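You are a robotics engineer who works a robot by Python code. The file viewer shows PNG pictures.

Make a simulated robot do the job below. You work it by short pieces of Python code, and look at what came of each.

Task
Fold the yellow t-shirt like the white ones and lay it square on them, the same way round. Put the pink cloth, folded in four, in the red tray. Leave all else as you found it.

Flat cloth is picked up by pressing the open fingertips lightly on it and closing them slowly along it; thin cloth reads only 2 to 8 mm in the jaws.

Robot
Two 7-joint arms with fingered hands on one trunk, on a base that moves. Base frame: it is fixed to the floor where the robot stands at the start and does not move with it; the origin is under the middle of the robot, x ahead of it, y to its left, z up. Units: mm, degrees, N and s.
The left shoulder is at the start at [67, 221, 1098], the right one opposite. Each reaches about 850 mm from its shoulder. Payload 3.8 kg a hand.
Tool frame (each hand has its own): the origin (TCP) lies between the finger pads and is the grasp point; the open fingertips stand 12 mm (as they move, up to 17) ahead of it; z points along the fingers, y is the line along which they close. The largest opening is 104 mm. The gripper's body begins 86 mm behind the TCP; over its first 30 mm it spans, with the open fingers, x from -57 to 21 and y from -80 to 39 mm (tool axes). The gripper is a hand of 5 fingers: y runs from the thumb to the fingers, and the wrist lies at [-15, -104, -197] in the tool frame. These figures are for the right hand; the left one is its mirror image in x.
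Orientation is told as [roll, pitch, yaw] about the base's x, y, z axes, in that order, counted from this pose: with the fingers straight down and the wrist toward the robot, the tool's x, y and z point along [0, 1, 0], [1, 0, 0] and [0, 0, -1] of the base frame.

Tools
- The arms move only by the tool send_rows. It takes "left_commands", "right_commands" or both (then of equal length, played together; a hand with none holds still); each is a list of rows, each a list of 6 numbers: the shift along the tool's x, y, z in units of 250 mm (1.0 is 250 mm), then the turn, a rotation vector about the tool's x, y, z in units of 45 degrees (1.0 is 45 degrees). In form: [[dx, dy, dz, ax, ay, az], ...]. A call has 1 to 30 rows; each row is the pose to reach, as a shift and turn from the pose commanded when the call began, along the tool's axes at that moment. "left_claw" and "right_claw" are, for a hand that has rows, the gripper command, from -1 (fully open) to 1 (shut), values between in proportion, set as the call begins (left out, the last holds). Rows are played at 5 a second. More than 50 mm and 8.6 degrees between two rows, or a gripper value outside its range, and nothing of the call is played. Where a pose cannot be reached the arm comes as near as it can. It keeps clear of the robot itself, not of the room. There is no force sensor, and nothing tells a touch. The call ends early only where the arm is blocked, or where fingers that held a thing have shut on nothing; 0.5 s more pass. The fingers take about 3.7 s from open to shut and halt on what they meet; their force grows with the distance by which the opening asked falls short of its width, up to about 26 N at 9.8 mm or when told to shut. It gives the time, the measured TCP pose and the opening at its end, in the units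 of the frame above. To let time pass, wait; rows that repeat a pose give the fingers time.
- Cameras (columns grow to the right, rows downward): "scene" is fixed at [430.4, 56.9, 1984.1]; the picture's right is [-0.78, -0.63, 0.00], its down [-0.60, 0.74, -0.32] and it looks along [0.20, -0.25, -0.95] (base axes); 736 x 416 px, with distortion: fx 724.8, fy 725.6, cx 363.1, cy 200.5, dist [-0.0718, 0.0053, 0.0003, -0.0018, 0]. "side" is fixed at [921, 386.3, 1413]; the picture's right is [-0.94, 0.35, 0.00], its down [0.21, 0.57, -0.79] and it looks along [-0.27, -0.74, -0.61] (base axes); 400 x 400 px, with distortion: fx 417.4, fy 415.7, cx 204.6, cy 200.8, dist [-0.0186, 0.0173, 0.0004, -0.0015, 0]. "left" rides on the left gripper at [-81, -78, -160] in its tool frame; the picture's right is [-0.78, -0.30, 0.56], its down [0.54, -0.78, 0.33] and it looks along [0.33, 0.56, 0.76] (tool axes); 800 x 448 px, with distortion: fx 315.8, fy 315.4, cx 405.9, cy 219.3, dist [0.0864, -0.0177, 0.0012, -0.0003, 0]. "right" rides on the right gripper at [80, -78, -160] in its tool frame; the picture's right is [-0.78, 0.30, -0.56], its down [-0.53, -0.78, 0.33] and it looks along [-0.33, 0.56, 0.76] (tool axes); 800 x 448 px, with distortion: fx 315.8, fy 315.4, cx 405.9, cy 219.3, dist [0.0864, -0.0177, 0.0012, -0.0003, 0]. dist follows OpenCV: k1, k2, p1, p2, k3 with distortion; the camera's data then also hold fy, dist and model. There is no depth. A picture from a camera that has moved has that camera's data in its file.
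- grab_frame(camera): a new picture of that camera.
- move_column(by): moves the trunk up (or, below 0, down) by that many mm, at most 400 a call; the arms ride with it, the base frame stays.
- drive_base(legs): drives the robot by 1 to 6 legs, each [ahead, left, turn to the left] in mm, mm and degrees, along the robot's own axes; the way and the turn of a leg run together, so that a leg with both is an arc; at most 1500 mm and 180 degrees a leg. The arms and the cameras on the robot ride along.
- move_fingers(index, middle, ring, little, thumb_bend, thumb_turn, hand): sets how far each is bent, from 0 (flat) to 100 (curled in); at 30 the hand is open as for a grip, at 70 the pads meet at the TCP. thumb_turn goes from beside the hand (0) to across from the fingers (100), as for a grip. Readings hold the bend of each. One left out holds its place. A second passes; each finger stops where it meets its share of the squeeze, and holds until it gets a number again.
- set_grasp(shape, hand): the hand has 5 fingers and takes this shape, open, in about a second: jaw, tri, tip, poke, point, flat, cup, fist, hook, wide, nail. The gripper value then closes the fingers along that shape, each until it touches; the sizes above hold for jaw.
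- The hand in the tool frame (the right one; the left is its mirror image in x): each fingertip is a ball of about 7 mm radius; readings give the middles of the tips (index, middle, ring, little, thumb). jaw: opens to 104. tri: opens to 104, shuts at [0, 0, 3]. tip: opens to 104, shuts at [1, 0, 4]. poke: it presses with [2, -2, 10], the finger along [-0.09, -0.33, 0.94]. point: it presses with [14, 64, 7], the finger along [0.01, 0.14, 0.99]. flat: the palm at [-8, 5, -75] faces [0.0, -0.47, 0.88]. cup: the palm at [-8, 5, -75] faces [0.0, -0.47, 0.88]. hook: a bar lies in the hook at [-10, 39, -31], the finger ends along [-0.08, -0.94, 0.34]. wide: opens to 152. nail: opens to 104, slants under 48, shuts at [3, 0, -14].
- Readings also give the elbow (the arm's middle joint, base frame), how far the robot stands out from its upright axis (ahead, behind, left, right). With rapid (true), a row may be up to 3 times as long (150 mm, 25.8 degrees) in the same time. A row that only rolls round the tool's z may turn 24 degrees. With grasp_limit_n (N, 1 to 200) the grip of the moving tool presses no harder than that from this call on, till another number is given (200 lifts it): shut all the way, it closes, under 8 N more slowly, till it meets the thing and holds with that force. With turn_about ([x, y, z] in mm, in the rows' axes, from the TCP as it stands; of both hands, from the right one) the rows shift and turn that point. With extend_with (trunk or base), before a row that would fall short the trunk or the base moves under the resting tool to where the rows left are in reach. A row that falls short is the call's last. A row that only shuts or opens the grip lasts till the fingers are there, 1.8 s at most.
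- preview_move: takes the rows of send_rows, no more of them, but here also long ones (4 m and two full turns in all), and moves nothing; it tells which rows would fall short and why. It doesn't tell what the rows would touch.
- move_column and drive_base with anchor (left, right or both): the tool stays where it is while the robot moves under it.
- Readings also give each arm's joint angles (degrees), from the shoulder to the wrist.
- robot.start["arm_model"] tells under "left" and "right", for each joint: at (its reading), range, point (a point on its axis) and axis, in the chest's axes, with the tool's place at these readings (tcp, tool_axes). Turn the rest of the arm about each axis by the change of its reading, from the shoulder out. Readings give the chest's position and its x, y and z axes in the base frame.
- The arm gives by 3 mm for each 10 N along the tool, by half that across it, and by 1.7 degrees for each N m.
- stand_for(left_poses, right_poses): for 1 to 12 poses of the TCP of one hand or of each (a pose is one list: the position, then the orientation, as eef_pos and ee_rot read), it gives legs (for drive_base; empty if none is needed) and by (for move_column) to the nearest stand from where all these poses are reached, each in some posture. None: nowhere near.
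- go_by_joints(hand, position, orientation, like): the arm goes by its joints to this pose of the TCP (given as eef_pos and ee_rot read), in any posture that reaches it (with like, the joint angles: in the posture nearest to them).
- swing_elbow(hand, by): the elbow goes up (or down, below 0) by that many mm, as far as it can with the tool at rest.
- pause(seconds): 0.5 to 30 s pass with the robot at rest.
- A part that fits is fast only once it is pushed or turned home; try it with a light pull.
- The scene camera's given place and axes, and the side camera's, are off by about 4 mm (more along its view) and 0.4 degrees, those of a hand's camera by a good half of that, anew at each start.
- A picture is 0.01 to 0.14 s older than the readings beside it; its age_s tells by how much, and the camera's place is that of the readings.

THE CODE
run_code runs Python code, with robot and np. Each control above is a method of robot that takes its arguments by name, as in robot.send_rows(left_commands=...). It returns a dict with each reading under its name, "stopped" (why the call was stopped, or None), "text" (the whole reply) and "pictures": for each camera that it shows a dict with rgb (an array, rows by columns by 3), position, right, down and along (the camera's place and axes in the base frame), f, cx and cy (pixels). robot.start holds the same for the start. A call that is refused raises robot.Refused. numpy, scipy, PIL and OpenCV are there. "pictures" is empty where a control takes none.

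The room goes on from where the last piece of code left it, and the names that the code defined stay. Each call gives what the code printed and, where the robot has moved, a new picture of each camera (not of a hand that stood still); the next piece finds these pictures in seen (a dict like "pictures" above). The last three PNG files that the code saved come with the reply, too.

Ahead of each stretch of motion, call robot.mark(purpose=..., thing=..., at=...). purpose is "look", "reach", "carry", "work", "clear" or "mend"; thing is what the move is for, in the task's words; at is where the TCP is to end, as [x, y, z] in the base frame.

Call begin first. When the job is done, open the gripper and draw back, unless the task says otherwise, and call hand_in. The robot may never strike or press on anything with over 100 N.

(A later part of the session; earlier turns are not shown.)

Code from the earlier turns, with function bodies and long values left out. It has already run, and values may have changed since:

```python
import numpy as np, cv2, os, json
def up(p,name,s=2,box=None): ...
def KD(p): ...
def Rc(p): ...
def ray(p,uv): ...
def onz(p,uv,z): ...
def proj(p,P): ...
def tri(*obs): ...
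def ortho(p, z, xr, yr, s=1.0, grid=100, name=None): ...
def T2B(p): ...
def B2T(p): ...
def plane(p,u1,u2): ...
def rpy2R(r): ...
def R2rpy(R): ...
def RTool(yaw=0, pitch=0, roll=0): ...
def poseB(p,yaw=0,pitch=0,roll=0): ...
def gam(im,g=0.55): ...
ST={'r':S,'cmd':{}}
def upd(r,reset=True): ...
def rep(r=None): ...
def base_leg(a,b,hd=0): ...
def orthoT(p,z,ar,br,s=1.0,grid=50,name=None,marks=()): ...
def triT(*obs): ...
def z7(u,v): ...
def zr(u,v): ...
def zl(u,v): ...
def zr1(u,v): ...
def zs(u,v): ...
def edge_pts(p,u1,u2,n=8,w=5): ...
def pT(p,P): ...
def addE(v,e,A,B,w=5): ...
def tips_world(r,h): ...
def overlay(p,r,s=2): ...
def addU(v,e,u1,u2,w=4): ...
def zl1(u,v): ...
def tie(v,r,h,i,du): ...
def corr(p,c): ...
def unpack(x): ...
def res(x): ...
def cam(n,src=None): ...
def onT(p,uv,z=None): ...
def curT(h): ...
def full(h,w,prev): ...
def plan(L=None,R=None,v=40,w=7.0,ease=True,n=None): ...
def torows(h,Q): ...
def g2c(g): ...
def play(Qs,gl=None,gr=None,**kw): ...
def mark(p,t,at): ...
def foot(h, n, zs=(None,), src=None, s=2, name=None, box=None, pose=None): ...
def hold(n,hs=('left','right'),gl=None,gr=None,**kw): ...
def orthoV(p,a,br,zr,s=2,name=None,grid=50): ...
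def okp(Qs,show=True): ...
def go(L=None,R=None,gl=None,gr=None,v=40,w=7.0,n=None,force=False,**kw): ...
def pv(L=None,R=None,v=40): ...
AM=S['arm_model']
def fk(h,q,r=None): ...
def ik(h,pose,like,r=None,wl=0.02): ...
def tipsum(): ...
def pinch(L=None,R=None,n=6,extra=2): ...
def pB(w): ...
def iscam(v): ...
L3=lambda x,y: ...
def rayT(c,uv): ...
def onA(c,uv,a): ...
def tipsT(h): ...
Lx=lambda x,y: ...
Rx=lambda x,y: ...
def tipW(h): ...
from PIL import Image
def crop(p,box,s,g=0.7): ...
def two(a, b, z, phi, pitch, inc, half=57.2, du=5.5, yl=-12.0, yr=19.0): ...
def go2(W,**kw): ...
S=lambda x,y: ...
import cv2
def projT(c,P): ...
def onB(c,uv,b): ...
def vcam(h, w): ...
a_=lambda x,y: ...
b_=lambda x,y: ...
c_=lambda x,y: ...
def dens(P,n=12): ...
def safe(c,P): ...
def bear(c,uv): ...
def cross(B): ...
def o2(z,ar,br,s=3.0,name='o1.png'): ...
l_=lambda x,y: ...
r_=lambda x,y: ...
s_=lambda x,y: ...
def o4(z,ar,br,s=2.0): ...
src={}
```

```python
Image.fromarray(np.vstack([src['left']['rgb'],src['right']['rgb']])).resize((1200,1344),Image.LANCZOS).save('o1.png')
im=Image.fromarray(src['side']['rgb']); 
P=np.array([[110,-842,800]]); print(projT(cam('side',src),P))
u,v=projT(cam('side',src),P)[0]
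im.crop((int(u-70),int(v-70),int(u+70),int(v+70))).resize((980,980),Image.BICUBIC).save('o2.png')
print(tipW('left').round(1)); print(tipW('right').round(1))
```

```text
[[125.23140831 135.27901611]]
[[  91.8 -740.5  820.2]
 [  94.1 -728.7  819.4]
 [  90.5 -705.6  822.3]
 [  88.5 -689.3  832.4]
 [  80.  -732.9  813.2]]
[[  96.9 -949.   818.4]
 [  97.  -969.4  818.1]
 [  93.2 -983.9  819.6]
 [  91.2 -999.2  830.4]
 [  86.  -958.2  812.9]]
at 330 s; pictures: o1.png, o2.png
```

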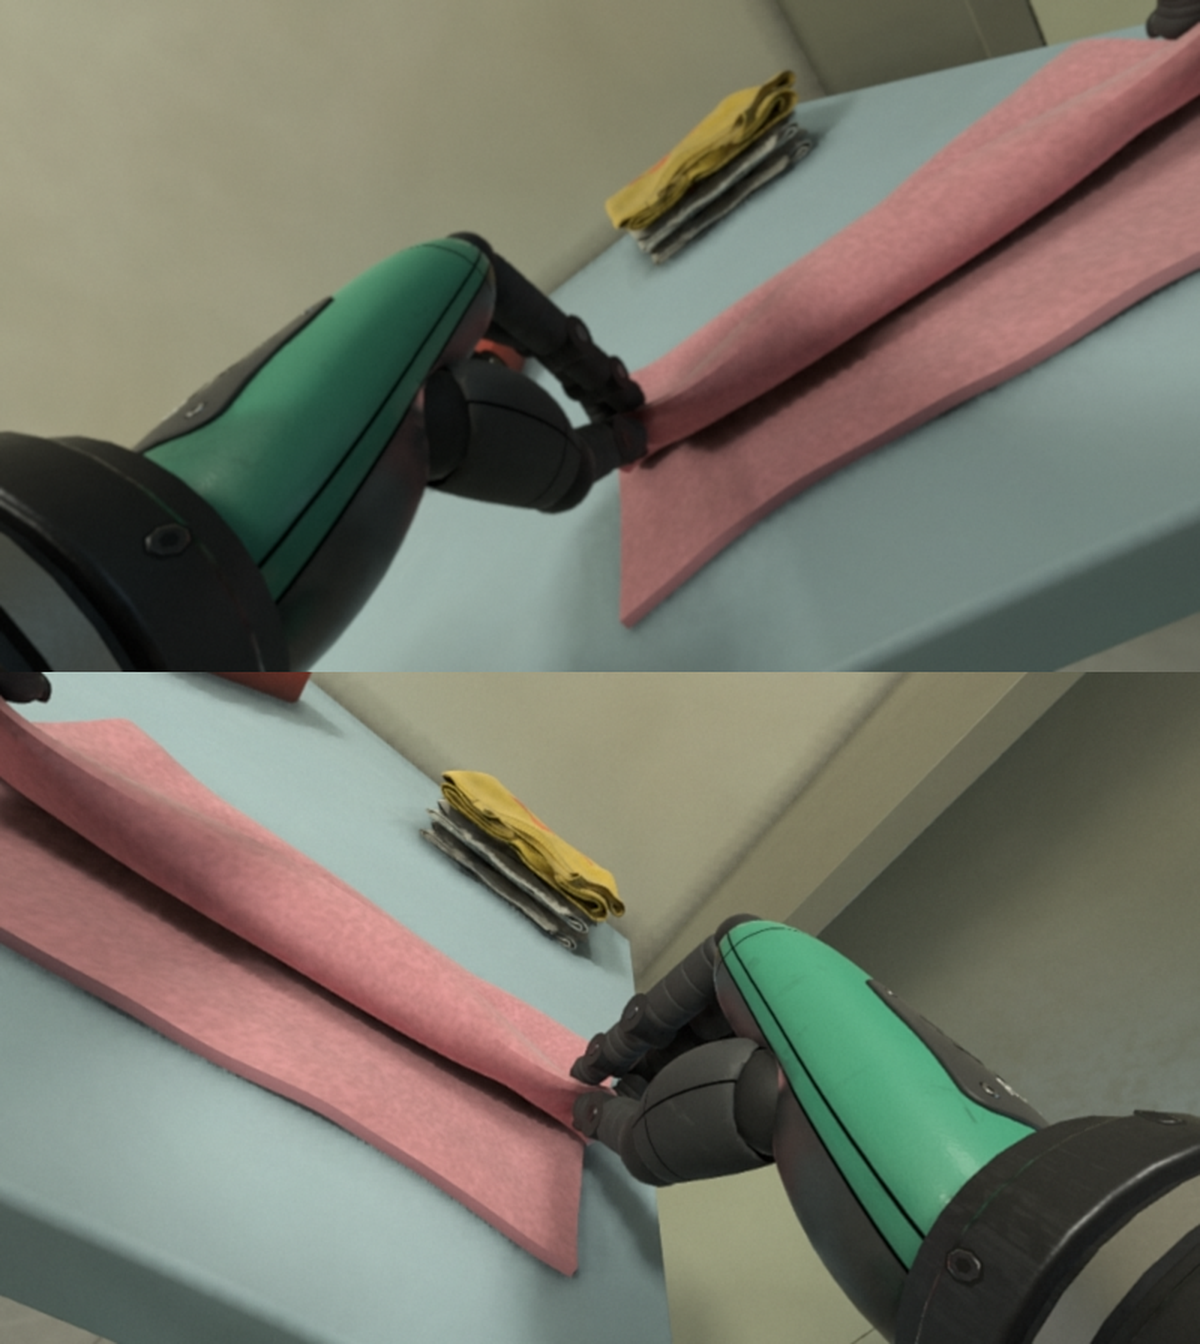

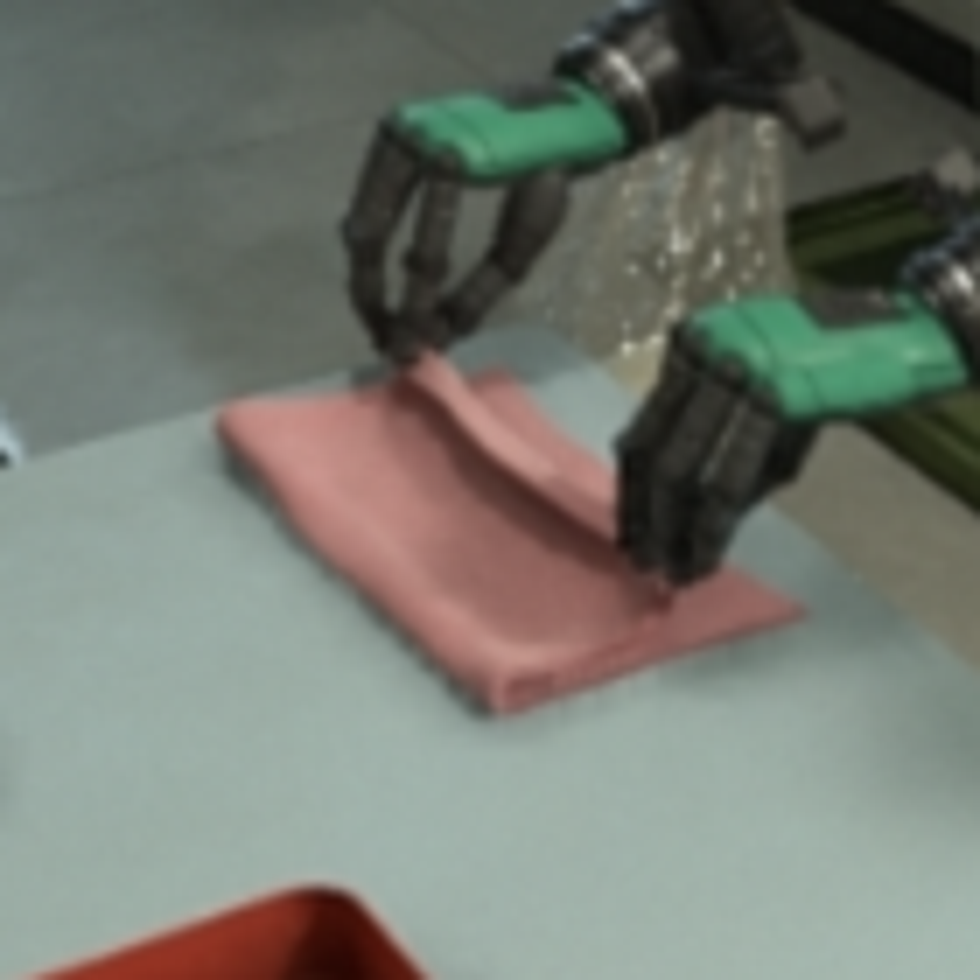

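```python
mark('work','pink cloth',[84,-730,815])
ok=go(L=[[83,-730,815]],R=[[86,-955,815]],v=8)
if ok:
    mark('clear','pink cloth',[0,-730,850])
    hold(3,gl=30,gr=30)
    go(L=[[60,-730,816],[30,-730,822],[-5,-730,850,-8,-25]],R=[[63,-955,816],[33,-955,822],[-5,-955,850,8,-25]],gl=36,gr=36,v=[12,16,25])
rep()
for c in ['scene','side','left','right']:
    src.update(robot.grab_frame(camera=c)['pictures'])
o4(788,(-20,260),(-1020,-660))
```

```text
left hand would fall short: row 6, 7 (row 6: joint 4 at its end (1 is at the shoulder); short by 7.0 mm and 2.0 degrees; the last pose is in reach with the trunk moved by 50.0 mm; with extend_with the robot looks for a place from which the rows are in reach)
right hand would fall short: row 6, 7 (row 6: joint 4 at its end (1 is at the shoulder); short by 6.0 mm and 1.0 degrees; the last pose is in reach with the trunk moved by 50.0 mm; with extend_with the robot looks for a place from which the rows are in reach)
NOT MOVED
t 332.0 stopped None base T [-387. -846.] 0.0 chest [-372. -842. 1147.] trunk [-220.0, 236.0]
  left [  82.6 -729.9  815.9] ypr [ -8.  -36.1   0.1] gap 30.8 elbow [-181. -391. 1041.] q [68, 57, -106, 129, -30, -70, 105]
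  right [  85.2 -955.2  814.6] ypr [  8.1 -36.   -0.1] gap 32.3 elbow [ -293. -1271.   938.] q [14, 50, -49, 128, -34, -53, 77]
at 332 s; pictures: scene, right, left, side, o1.png
```

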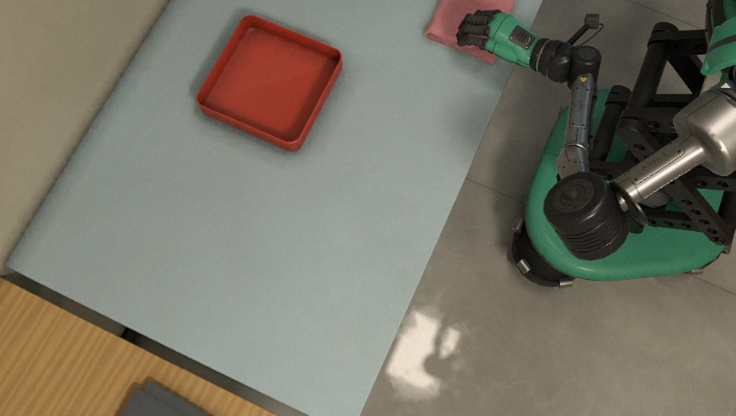

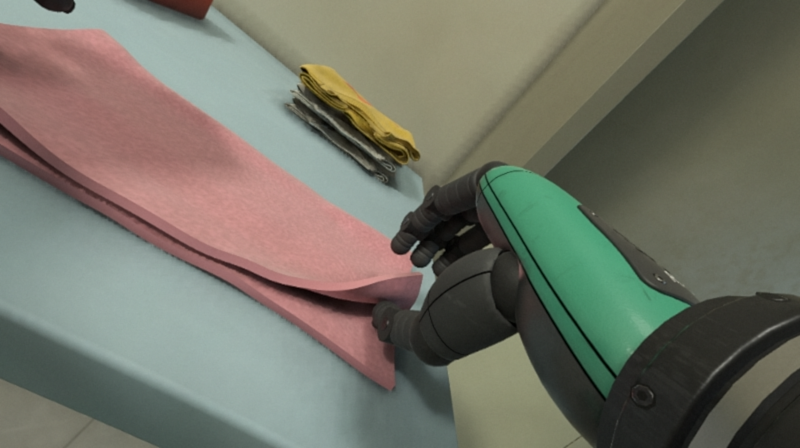

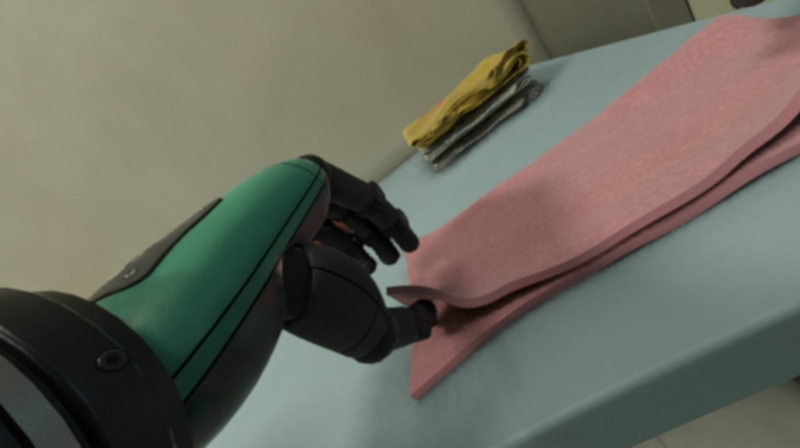

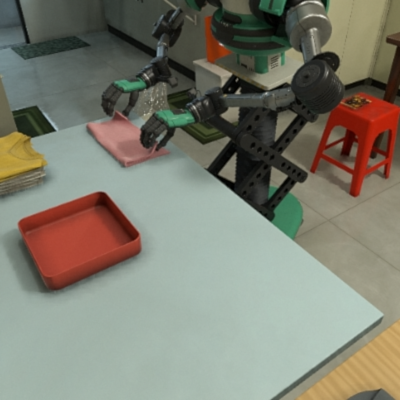

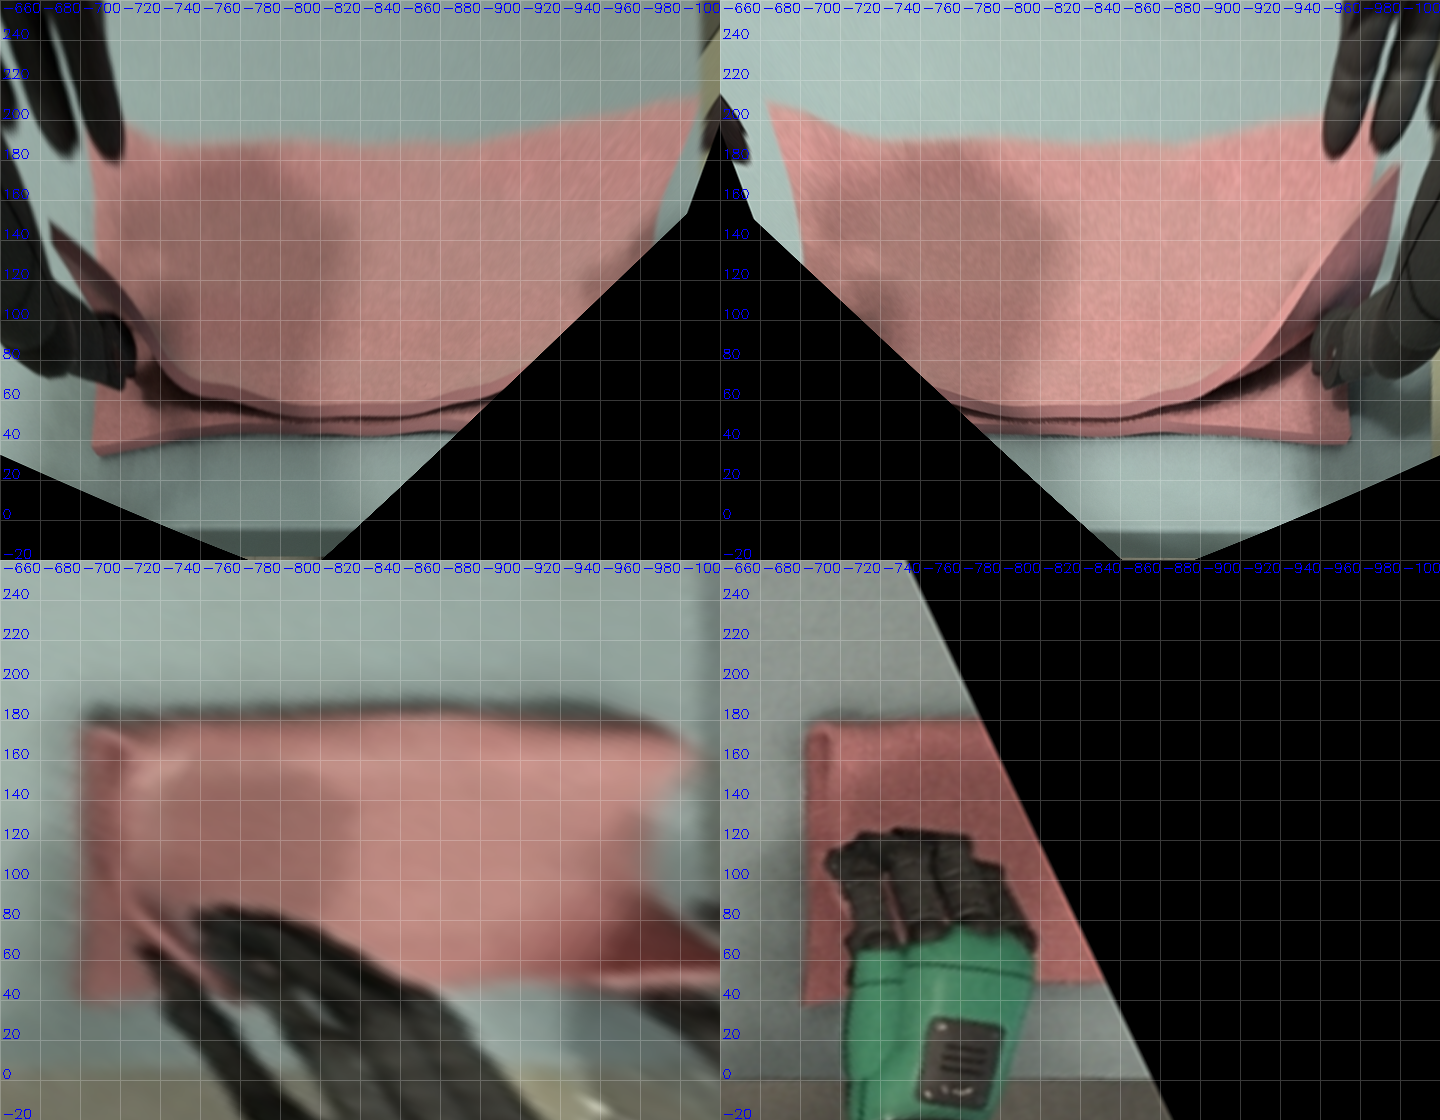

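```python
mark('clear','pink cloth',[80,-700,885])
go(L=[[55,-712,816],[36,-688,826],[55,-685,860,-18,-22],[80,-700,885,-30,-10]],R=[[58,-973,816],[39,-996,826],[58,-1000,860,18,-22],[85,-990,885,30,-10]],gl=36,gr=36,v=[14,18,25,25])
rep()
for c in ['scene','side','left','right']:
    src.update(robot.grab_frame(camera=c)['pictures'])
o4(790,(-20,260),(-1020,-660))
```

```text
t 335.3 stopped None base T [-387. -846.] 0.1 chest [-372. -842. 1148.] trunk [-220.0, 236.0]
  left [  79.2 -699.1  885.1] ypr [-30.1 -10.1  -0.2] gap 36.1 elbow [-216. -352. 1129.] q [95, 72, -102, 131, 45, -41, 48]
  right [  84.4 -990.2  884.8] ypr [ 30.  -10.2  -0.3] gap 37.2 elbow [ -240. -1322.  1039.] q [42, 66, -45, 130, 46, -53, 31]
at 335 s; pictures: scene, right, left, side, o1.png
```

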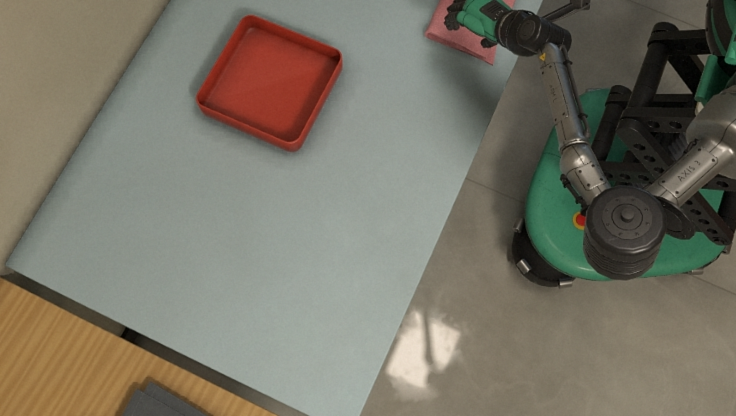

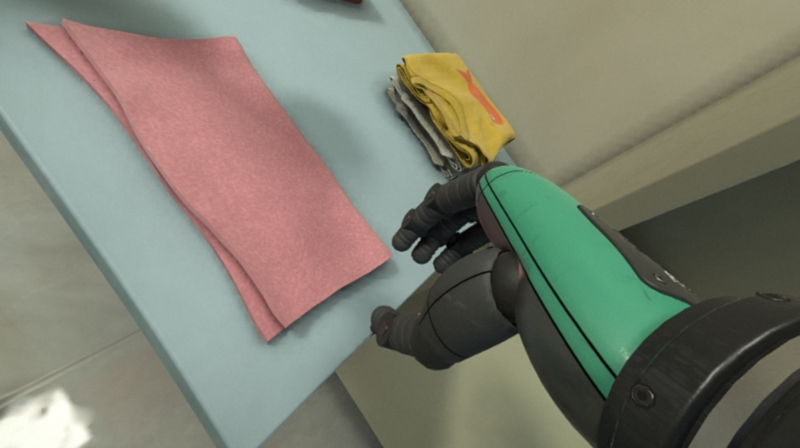

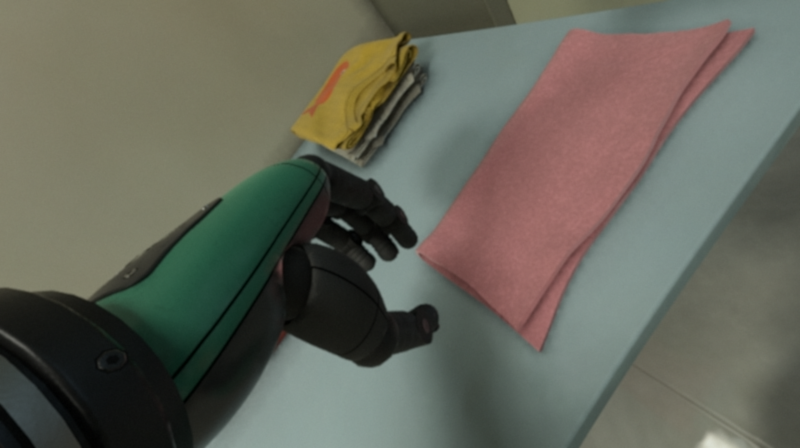

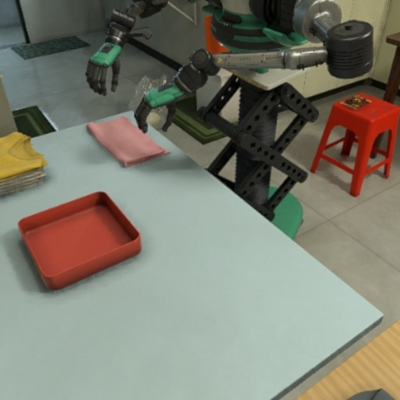

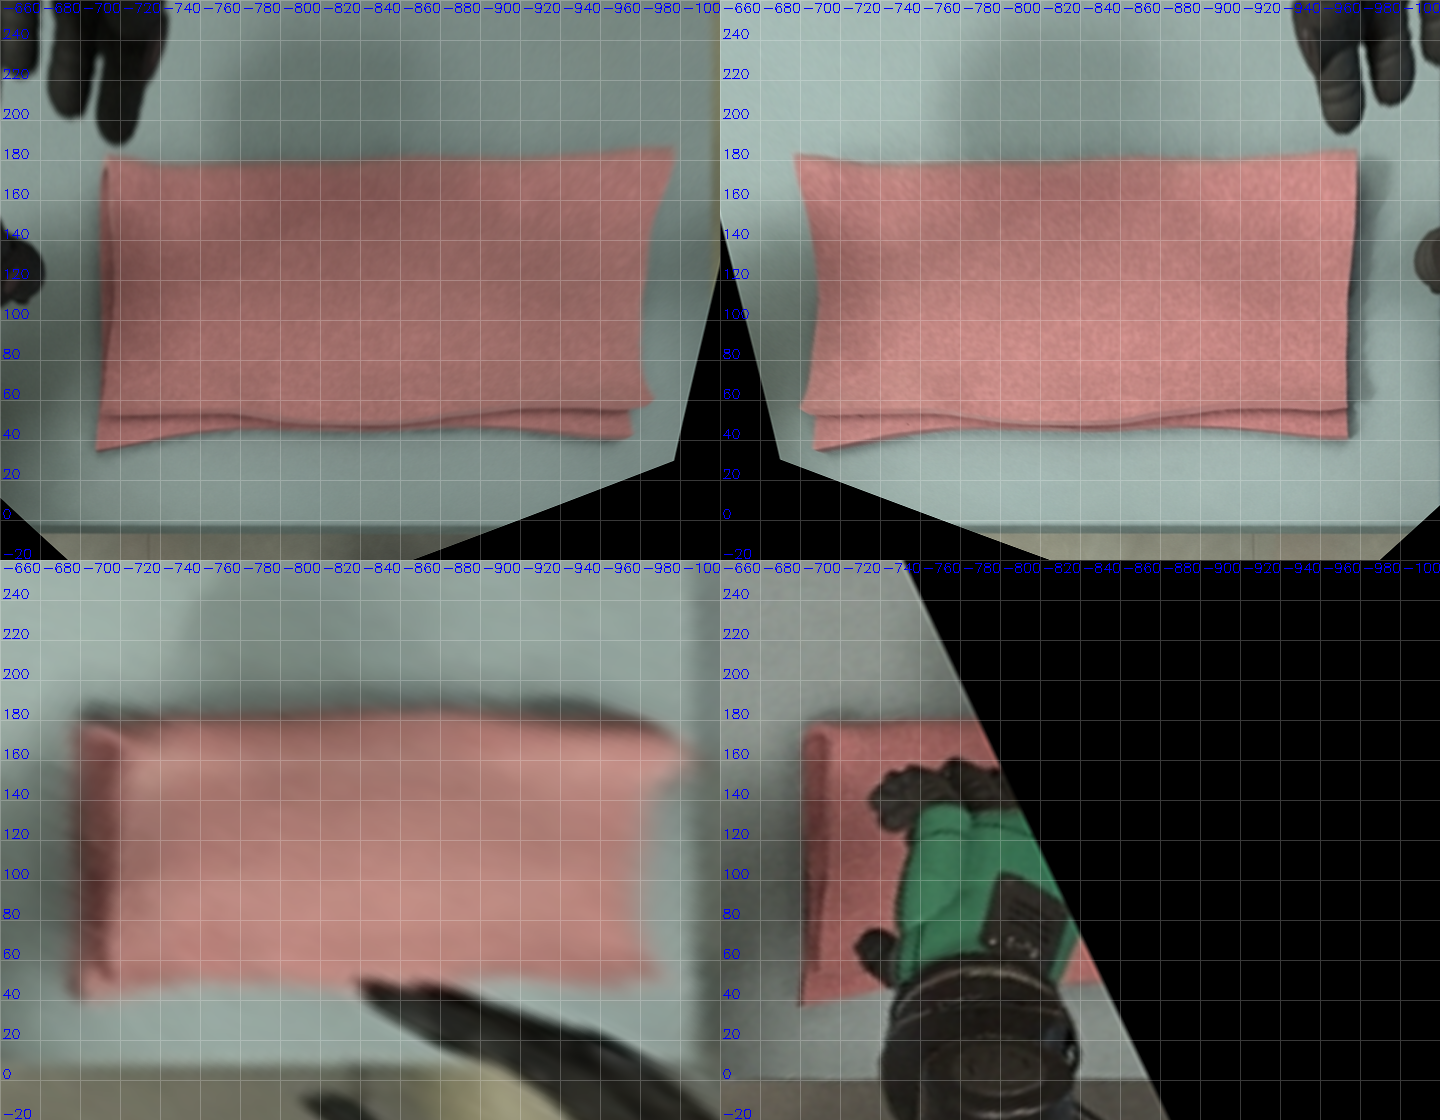

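```python
cl,cr=cam('left',src),cam('right',src)
def tri_o(pl,pr,z=790):
    ul=projT(cl,np.array([[pl[0],pl[1],z]]))[0]; ur=projT(cr,np.array([[pr[0],pr[1],z]]))[0]
    return ul,ur
def px2(x,y,right=False): return (260-y/2, -660-(x-(720 if right else 0))/2)
for nm,l,r_ in [('lowNL',(96,451),(814,450)),('topNL',(104,412),(800,408)),('foldL',(107,154),(795,153)),('foldR',(675,147),(1357,150)),('topNR',(655,398),(1347,406)),('lowNR',(633,436),(1349,438))]:
    pl,pr=px2(*l),px2(*r_,True)
    # intersect rays
    A=[];b=[]
    for c,p in ((cl,pl),(cr,pr)):
        o=B2T(np.array(c['position'])); d=np.array([p[0],p[1],790])-o; d/=np.linalg.norm(d); M=np.eye(3)-np.outer(d,d); A.append(M); b.append(M@o)
    print(nm,np.linalg.solve(sum(A),sum(b)).round(1))
```

```text
lowNL [  34.5 -708.   790.9]
topNL [  50.5 -712.2  800.4]
foldL [ 169.7 -713.7  804. ]
foldR [ 169.9 -978.   806.1]
topNR [  53.8 -973.3  801.7]
lowNR [  40.9 -974.5  791.7]
at 335 s; pictures: none, as the robot has not moved
```

```python
print(AM['left']['range']); print(AM['right']['range'])
r0=ST.get('r',None); print(ST.keys())
def chk(h,poses,q0,da=0,db=0,n=4):
    q=np.array(q0,float); P=np.array(poses,float)
    for i in range(len(P)):
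        for t in (np.linspace(0,1,n+1)[1:] if i else [1]):
            p=P[i-1]+(P[i]-P[i-1])*t if i else P[0]
            pp=p.copy(); pp[0]-=da; pp[1]-=db
            q,e=ik(h,pp,q)
        print(h,p.round(0),q.round(0),round(e,1))
    return q
ql=[95,72,-102,131,45,-41,48]; qr=[42,66,-45,130,46,-53,31]
da,db=100,0
chk('left',[[180,-700,885,-30,-10,0],[64,-948,792,-90,0,0],[64,-841,870,-90,-15,0],[64,-746,820,-90,-30,0],[64,-690,830,-90,-30,0],[110,-730,792,-90,0,0],[200,-650,990,-60,-20,0],[440,-488,950,0,-25,0],[350,-488,815,0,-35,0]],ql,da,db)
chk('right',[[185,-990,885,30,-10,0],[156,-948,792,90,0,0],[156,-841,870,90,15,0],[156,-746,820,90,30,0],[156,-690,830,90,30,0]],qr,da,db)
```

```text
[[-66.0, 170.0], [-23.0, 147.0], [-147.0, 147.0], [2.0, 144.0], [-164.0, 164.0], [-115.0, 115.0], [-172.0, 172.0]]
[[-66.0, 170.0], [-23.0, 147.0], [-147.0, 147.0], [2.0, 144.0], [-164.0, 164.0], [-115.0, 115.0], [-172.0, 172.0]]
dict_keys(['r', 'cmd'])
left [ 180. -700.  885.  -30.  -10.    0.] [  95.   72. -102.  131.   45.  -42.   49.] 0.0
left [  64. -948.  792.  -90.    0.    0.] [  91.   23. -109.  108.   78.  -35.   -2.] 0.0
left [  64. -841.  870.  -90.  -15.    0.] [  89.   56. -101.  126.  104.  -31.  -37.] 0.0
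left [  64. -746.  820.  -90.  -30.    0.] [ 62.  73. -86. 117. 146. -38. -97.] 0.0
left [  64. -690.  830.  -90.  -30.    0.] [  61.   80.  -84.  115.  151.  -47. -103.] 0.0
left [ 110. -730.  792.  -90.    0.    0.] [ 80.  61. -95. 114. 100. -46. -48.] 0.0
left [ 200. -650.  990.  -60.  -20.    0.] [ 89.  81. -81. 115. 122. -42. -40.] 0.0
left [ 440. -488.  950.    0.  -25.    0.] [ 85.  58. -80.  78.  48. -31.  41.] 0.0
left [ 350. -488.  815.    0.  -35.    0.] [ 41.  65. -55.  93. -19. -24.  93.] 0.0
right [ 185. -990.  885.   30.  -10.    0.] [ 42.  66. -45. 130.  47. -53.  31.] 0.0
right [ 156. -948.  792.   90.    0.    0.] [ 49.  48. -55. 103.  87. -67. -51.] 0.0
right [ 156. -841.  870.   90.   15.    0.] [ 68.  26. -64. 101.  74. -85. -24.] 0.0
right [ 156. -746.  820.   90.   30.    0.] [ 73.   1. -76.  75.  65. -89. -20.] 0.0
right [ 156. -690.  830.   90.   30.    0.] [ 76. -11. -76.  62.  64. -88. -21.] 0.0
at 335 s; pictures: none, as the robot has not moved
```

```python
mark('reach','pink cloth',[64,-948,792])
r=robot.drive_base(legs=[[95,0,0]]); upd(r)
rep()
ok=go(L=[[120,-800,872,-62,-4,0],[66,-935,838,-88,0,0],[64,-950,822,-90,0,0]],R=[[175,-985,872,62,-4,0],[160,-958,838,88,0,0],[158,-950,822,90,0,0]],gl=38,gr=38,v=[35,35,20])
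rep()
for c in ['scene','side','left','right']:
    src.update(robot.grab_frame(camera=c)['pictures'])
o2(795,(0,220),(-1020,-800))
```

```text
t 337.2 stopped None base T [-291. -843.] -0.1 chest [-277. -842. 1148.] trunk [-221.0, 236.0]
  left [ 174.4 -699.3  884.4] ypr [-30.1 -10.1  -0.2] gap 36.1 elbow [-122. -352. 1129.] q [95, 72, -102, 131, 45, -41, 48]
  right [ 179.4 -990.2  884.4] ypr [ 30.  -10.1  -0.2] gap 37.2 elbow [ -146. -1322.  1039.] q [42, 66, -45, 130, 46, -53, 31]
t 340.0 stopped None base T [-291. -843.] -0.1 chest [-278. -842. 1149.] trunk [-221.0, 236.0]
  left [  62.9 -950.7  822.6] ypr [-89.8   0.1  -0.2] gap 37.6 elbow [  38. -532. 1110.] q [93, 23, -106, 109, 81, -38, -3]
  right [ 157.4 -950.   821.9] ypr [90.   0.1  0.1] gap 39.1 elbow [  -79. -1267.  1004.] q [53, 49, -54, 104, 89, -70, -49]
at 340 s; pictures: scene, right, left, side, o1.png
```

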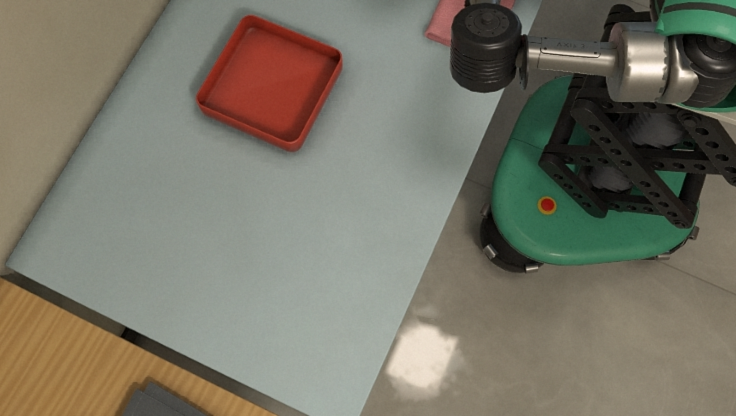

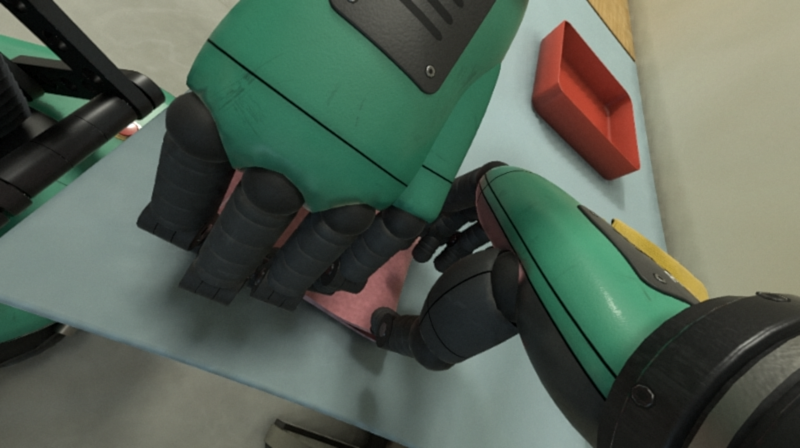

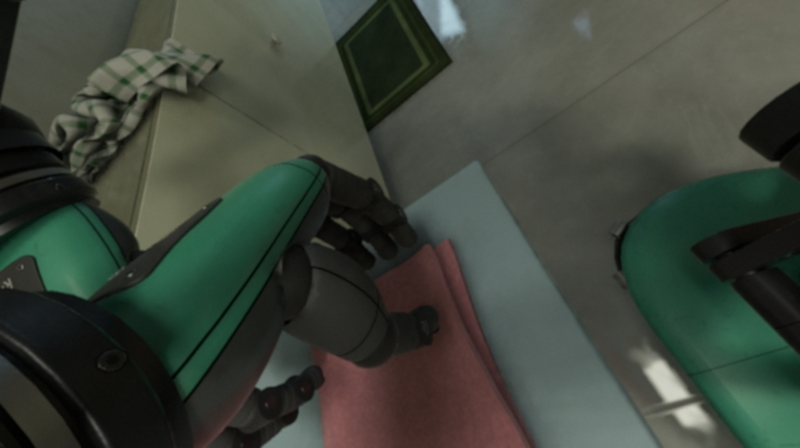

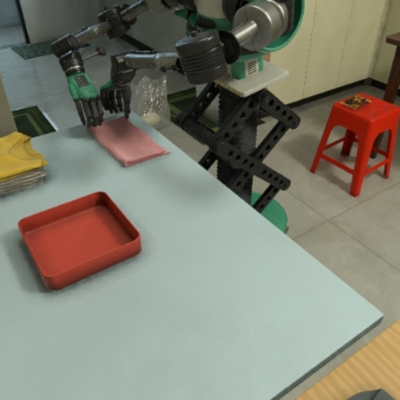

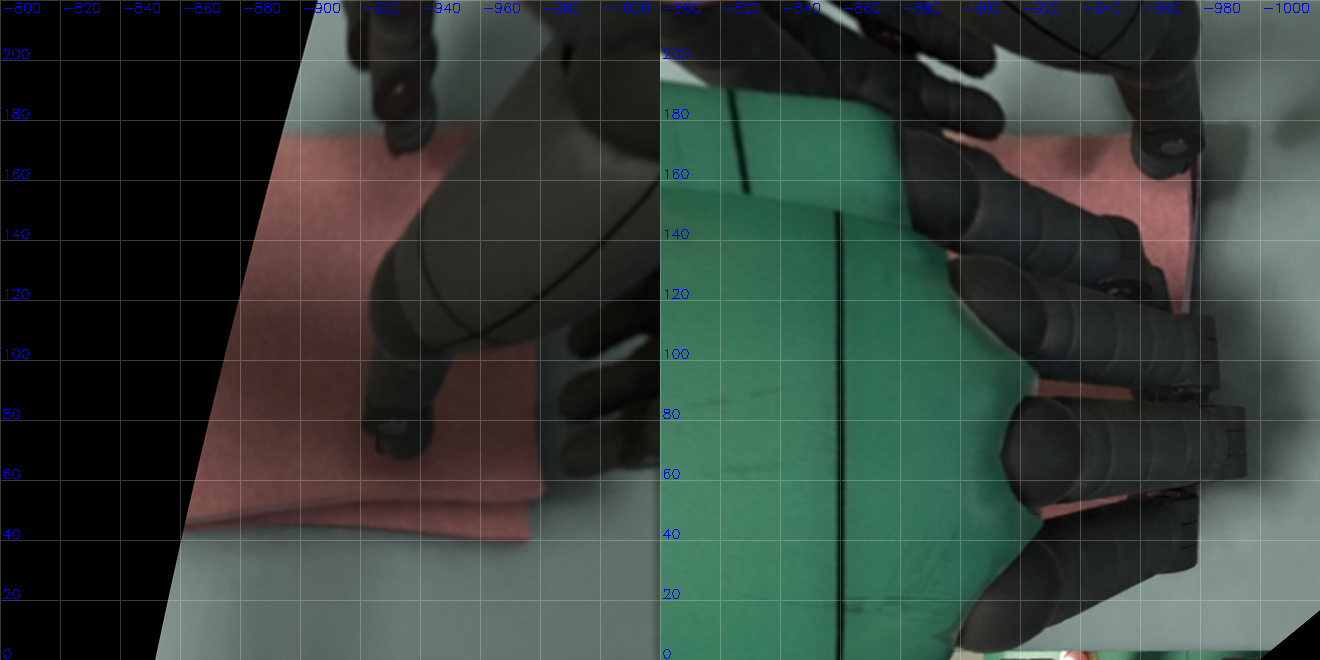

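```python
print(tipW('left').round(1)); print(tipW('right').round(1))
foot('left','left',(797,787),src=src,s=5,box=(340,200,500,360),name='o1.png')
foot('right','right',(800,787),src=src,s=5,box=(290,220,450,380),name='o2.png')
```

```text
[[  58.8 -975.4  817.8]
 [  74.9 -976.3  817.6]
 [  92.4 -975.9  822. ]
 [ 106.  -978.1  833.7]
 [  64.  -922.8  818.5]]
[[ 151.5 -923.5  818.2]
 [ 168.7 -923.7  819. ]
 [ 185.6 -923.   822.2]
 [ 200.9 -922.1  835.5]
 [ 157.8 -976.6  819.3]]
at 340 s; pictures: o1.png, o2.png
```

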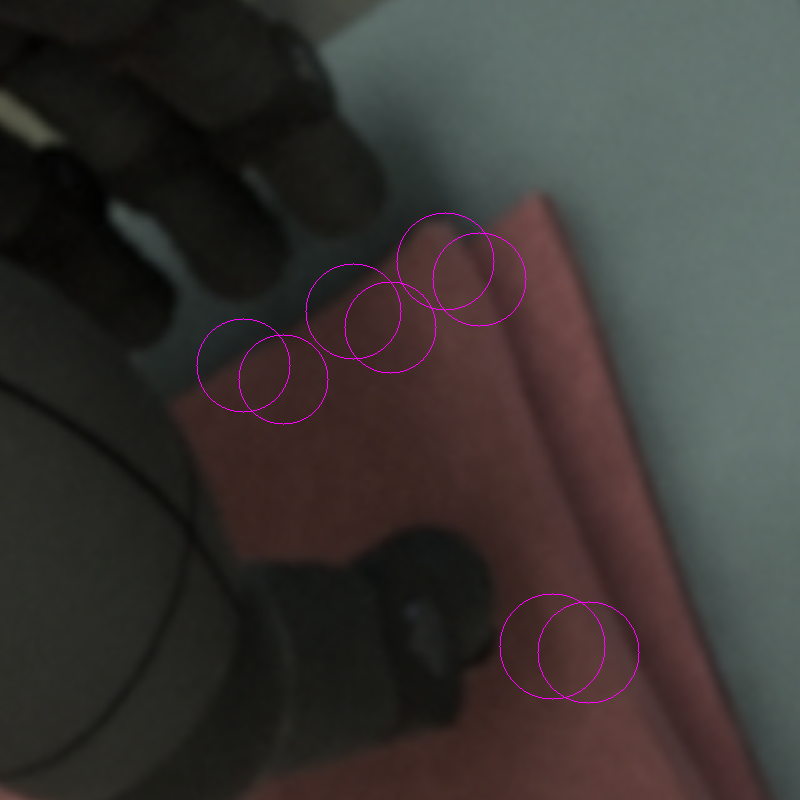

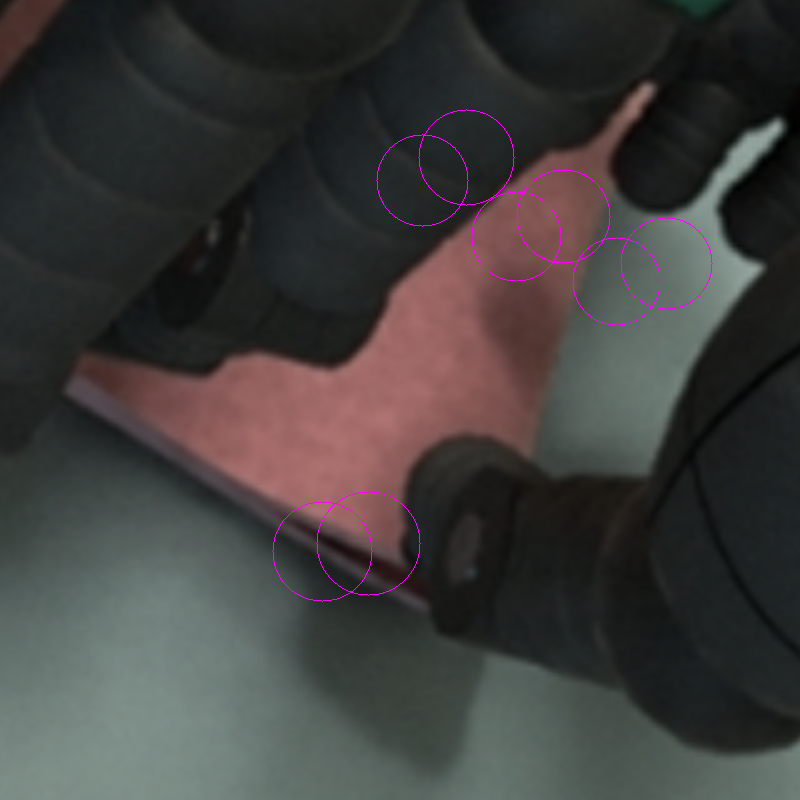

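```python
mark('reach','pink cloth',[66,-958,792])
go(L=[[66,-957,808],[66,-958,792]],R=[[158,-956,808],[158,-957,790.8]],v=[12,7])
tipsum(); print(tipW('left').round(1)); print(tipW('right').round(1))
mark('work','pink cloth',[66,-945,792])
pinch(L=[[66,-945,792]],R=[[158,-944,790.8]],n=6)
rep(); tipsum()
```

```text
left idx-thumb 52.9 mid-thumb 54.6 dz 4.6 [56.0, 55.0, 55.0, 56.0, 54.0, 100.0]
   right idx-thumb 51.1 mid-thumb 52.5 dz 4.4 [56.0, 56.0, 55.0, 56.0, 54.0, 100.0]
[[  60.8 -983.4  787.8]
 [  76.9 -984.3  787.6]
 [  94.4 -983.9  792. ]
 [ 108.  -986.1  803.7]
 [  66.  -930.8  788.5]]
[[ 151.7 -932.9  786.7]
 [ 168.4 -932.2  787.8]
 [ 185.6 -930.   791. ]
 [ 200.9 -929.1  804.3]
 [ 157.8 -983.6  788.1]]
t 343.5 stopped None base T [-291. -843.] -0.1 chest [-280. -842. 1148.] trunk [-221.0, 236.0]
  left [  64.5 -946.6  797.4] ypr [-90.3   0.    0.2] gap 0.0 elbow [  38. -533. 1099.] q [91, 23, -108, 107, 80, -36, -5]
  right [ 154.9 -943.4  795.2] ypr [90.1 -0.2 -0. ] gap 3.8 elbow [  -80. -1260.   993.] q [50, 47, -55, 102, 87, -67, -51]
   left idx-thumb 19.7 mid-thumb 24.0 dz 5.4 [70.0, 70.0, 71.0, 72.0, 65.0, 100.0]
   right idx-thumb 17.3 mid-thumb 19.8 dz 4.4 [69.0, 70.0, 71.0, 71.0, 68.0, 100.0]
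at 344 s; pictures: scene, right, left, side
```

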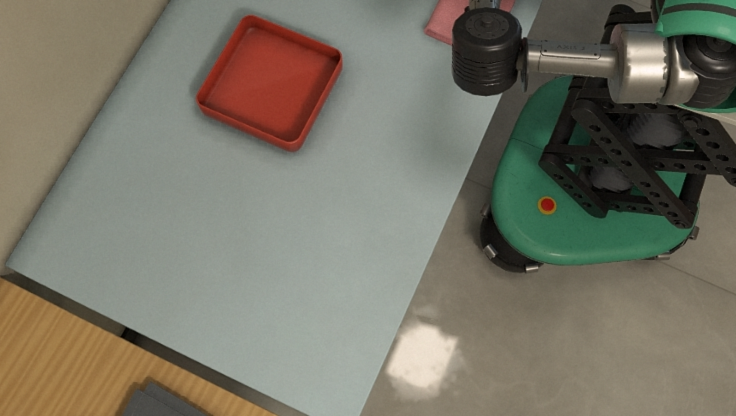

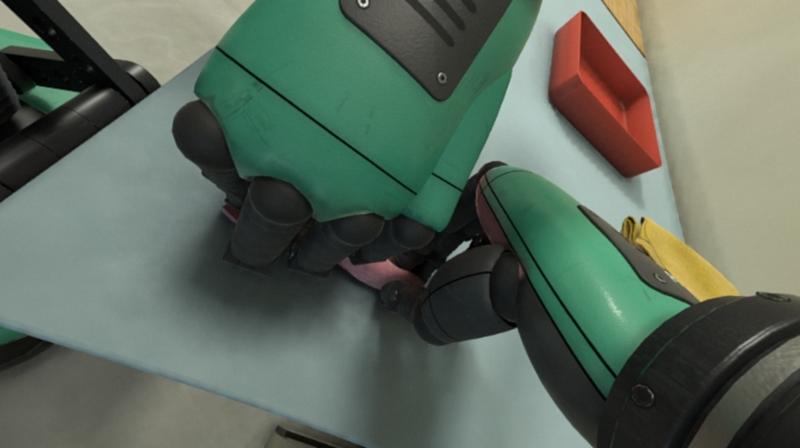

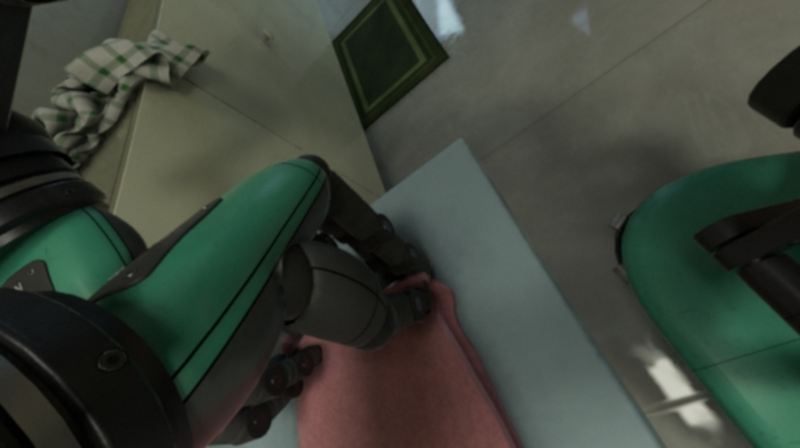

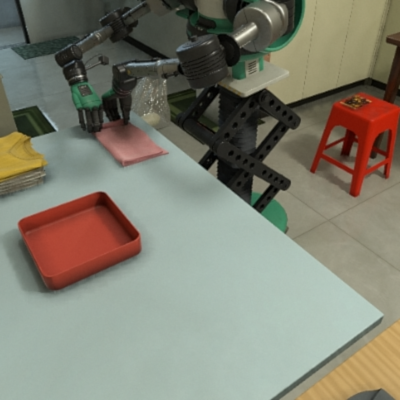

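```python
mark('work','pink cloth',[66,-750,825])
go(L=[[66,-940,808],[66,-920,838,-90,-5],[66,-895,857,-90,-10]],R=[[157,-938,807],[157,-918,837,90,5],[157,-893,856,90,10]],v=[10,16,16])
rep(); tipsum()
for c in ['scene','side','left','right']:
    src.update(robot.grab_frame(camera=c)['pictures'])
def sidecrop(P,hw=60,name='o2.png',s=8):
    u,v=projT(cam('side',src),np.array([P]))[0]
    Image.fromarray(src['side']['rgb']).crop((int(u-hw),int(v-hw),int(u+hw),int(v+hw))).resize((2*hw*s,2*hw*s),Image.BICUBIC).save(name)
sidecrop([110,-842,820])
def bright(n,box=None,s=2,g=0.7):
    im=src[n]['rgb']
    if box: im=im[box[1]:box[3],box[0]:box[2]]
    im=(255*(im/255.)**g).astype(np.uint8)
    return cv2.resize(im,None,fx=s,fy=s,interpolation=cv2.INTER_CUBIC)
Image.fromarray(np.hstack([bright('left',(280,200,560,448),3),bright('right',(200,200,480,448),3)])).save('o1.png')
```

```text
t 345.8 stopped None base T [-291. -843.] -0.1 chest [-278. -843. 1148.] trunk [-221.0, 236.0]
  left [  65.7 -894.9  858.2] ypr [-90.   -9.9   0.1] gap 0.0 elbow [  -3. -449. 1112.] q [93, 42, -103, 120, 91, -32, -19]
  right [ 155.7 -893.3  856.5] ypr [90.2 10.   0.1] gap 0.8 elbow [  -26. -1220.  1013.] q [64, 37, -61, 104, 80, -79, -33]
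   left idx-thumb 17.9 mid-thumb 19.5 dz 1.2 [69.0, 70.0, 71.0, 72.0, 67.0, 100.0]
   right idx-thumb 17.3 mid-thumb 20.0 dz 0.5 [68.0, 70.0, 71.0, 71.0, 69.0, 100.0]
at 346 s; pictures: scene, right, left, side, o2.png, o1.png
```

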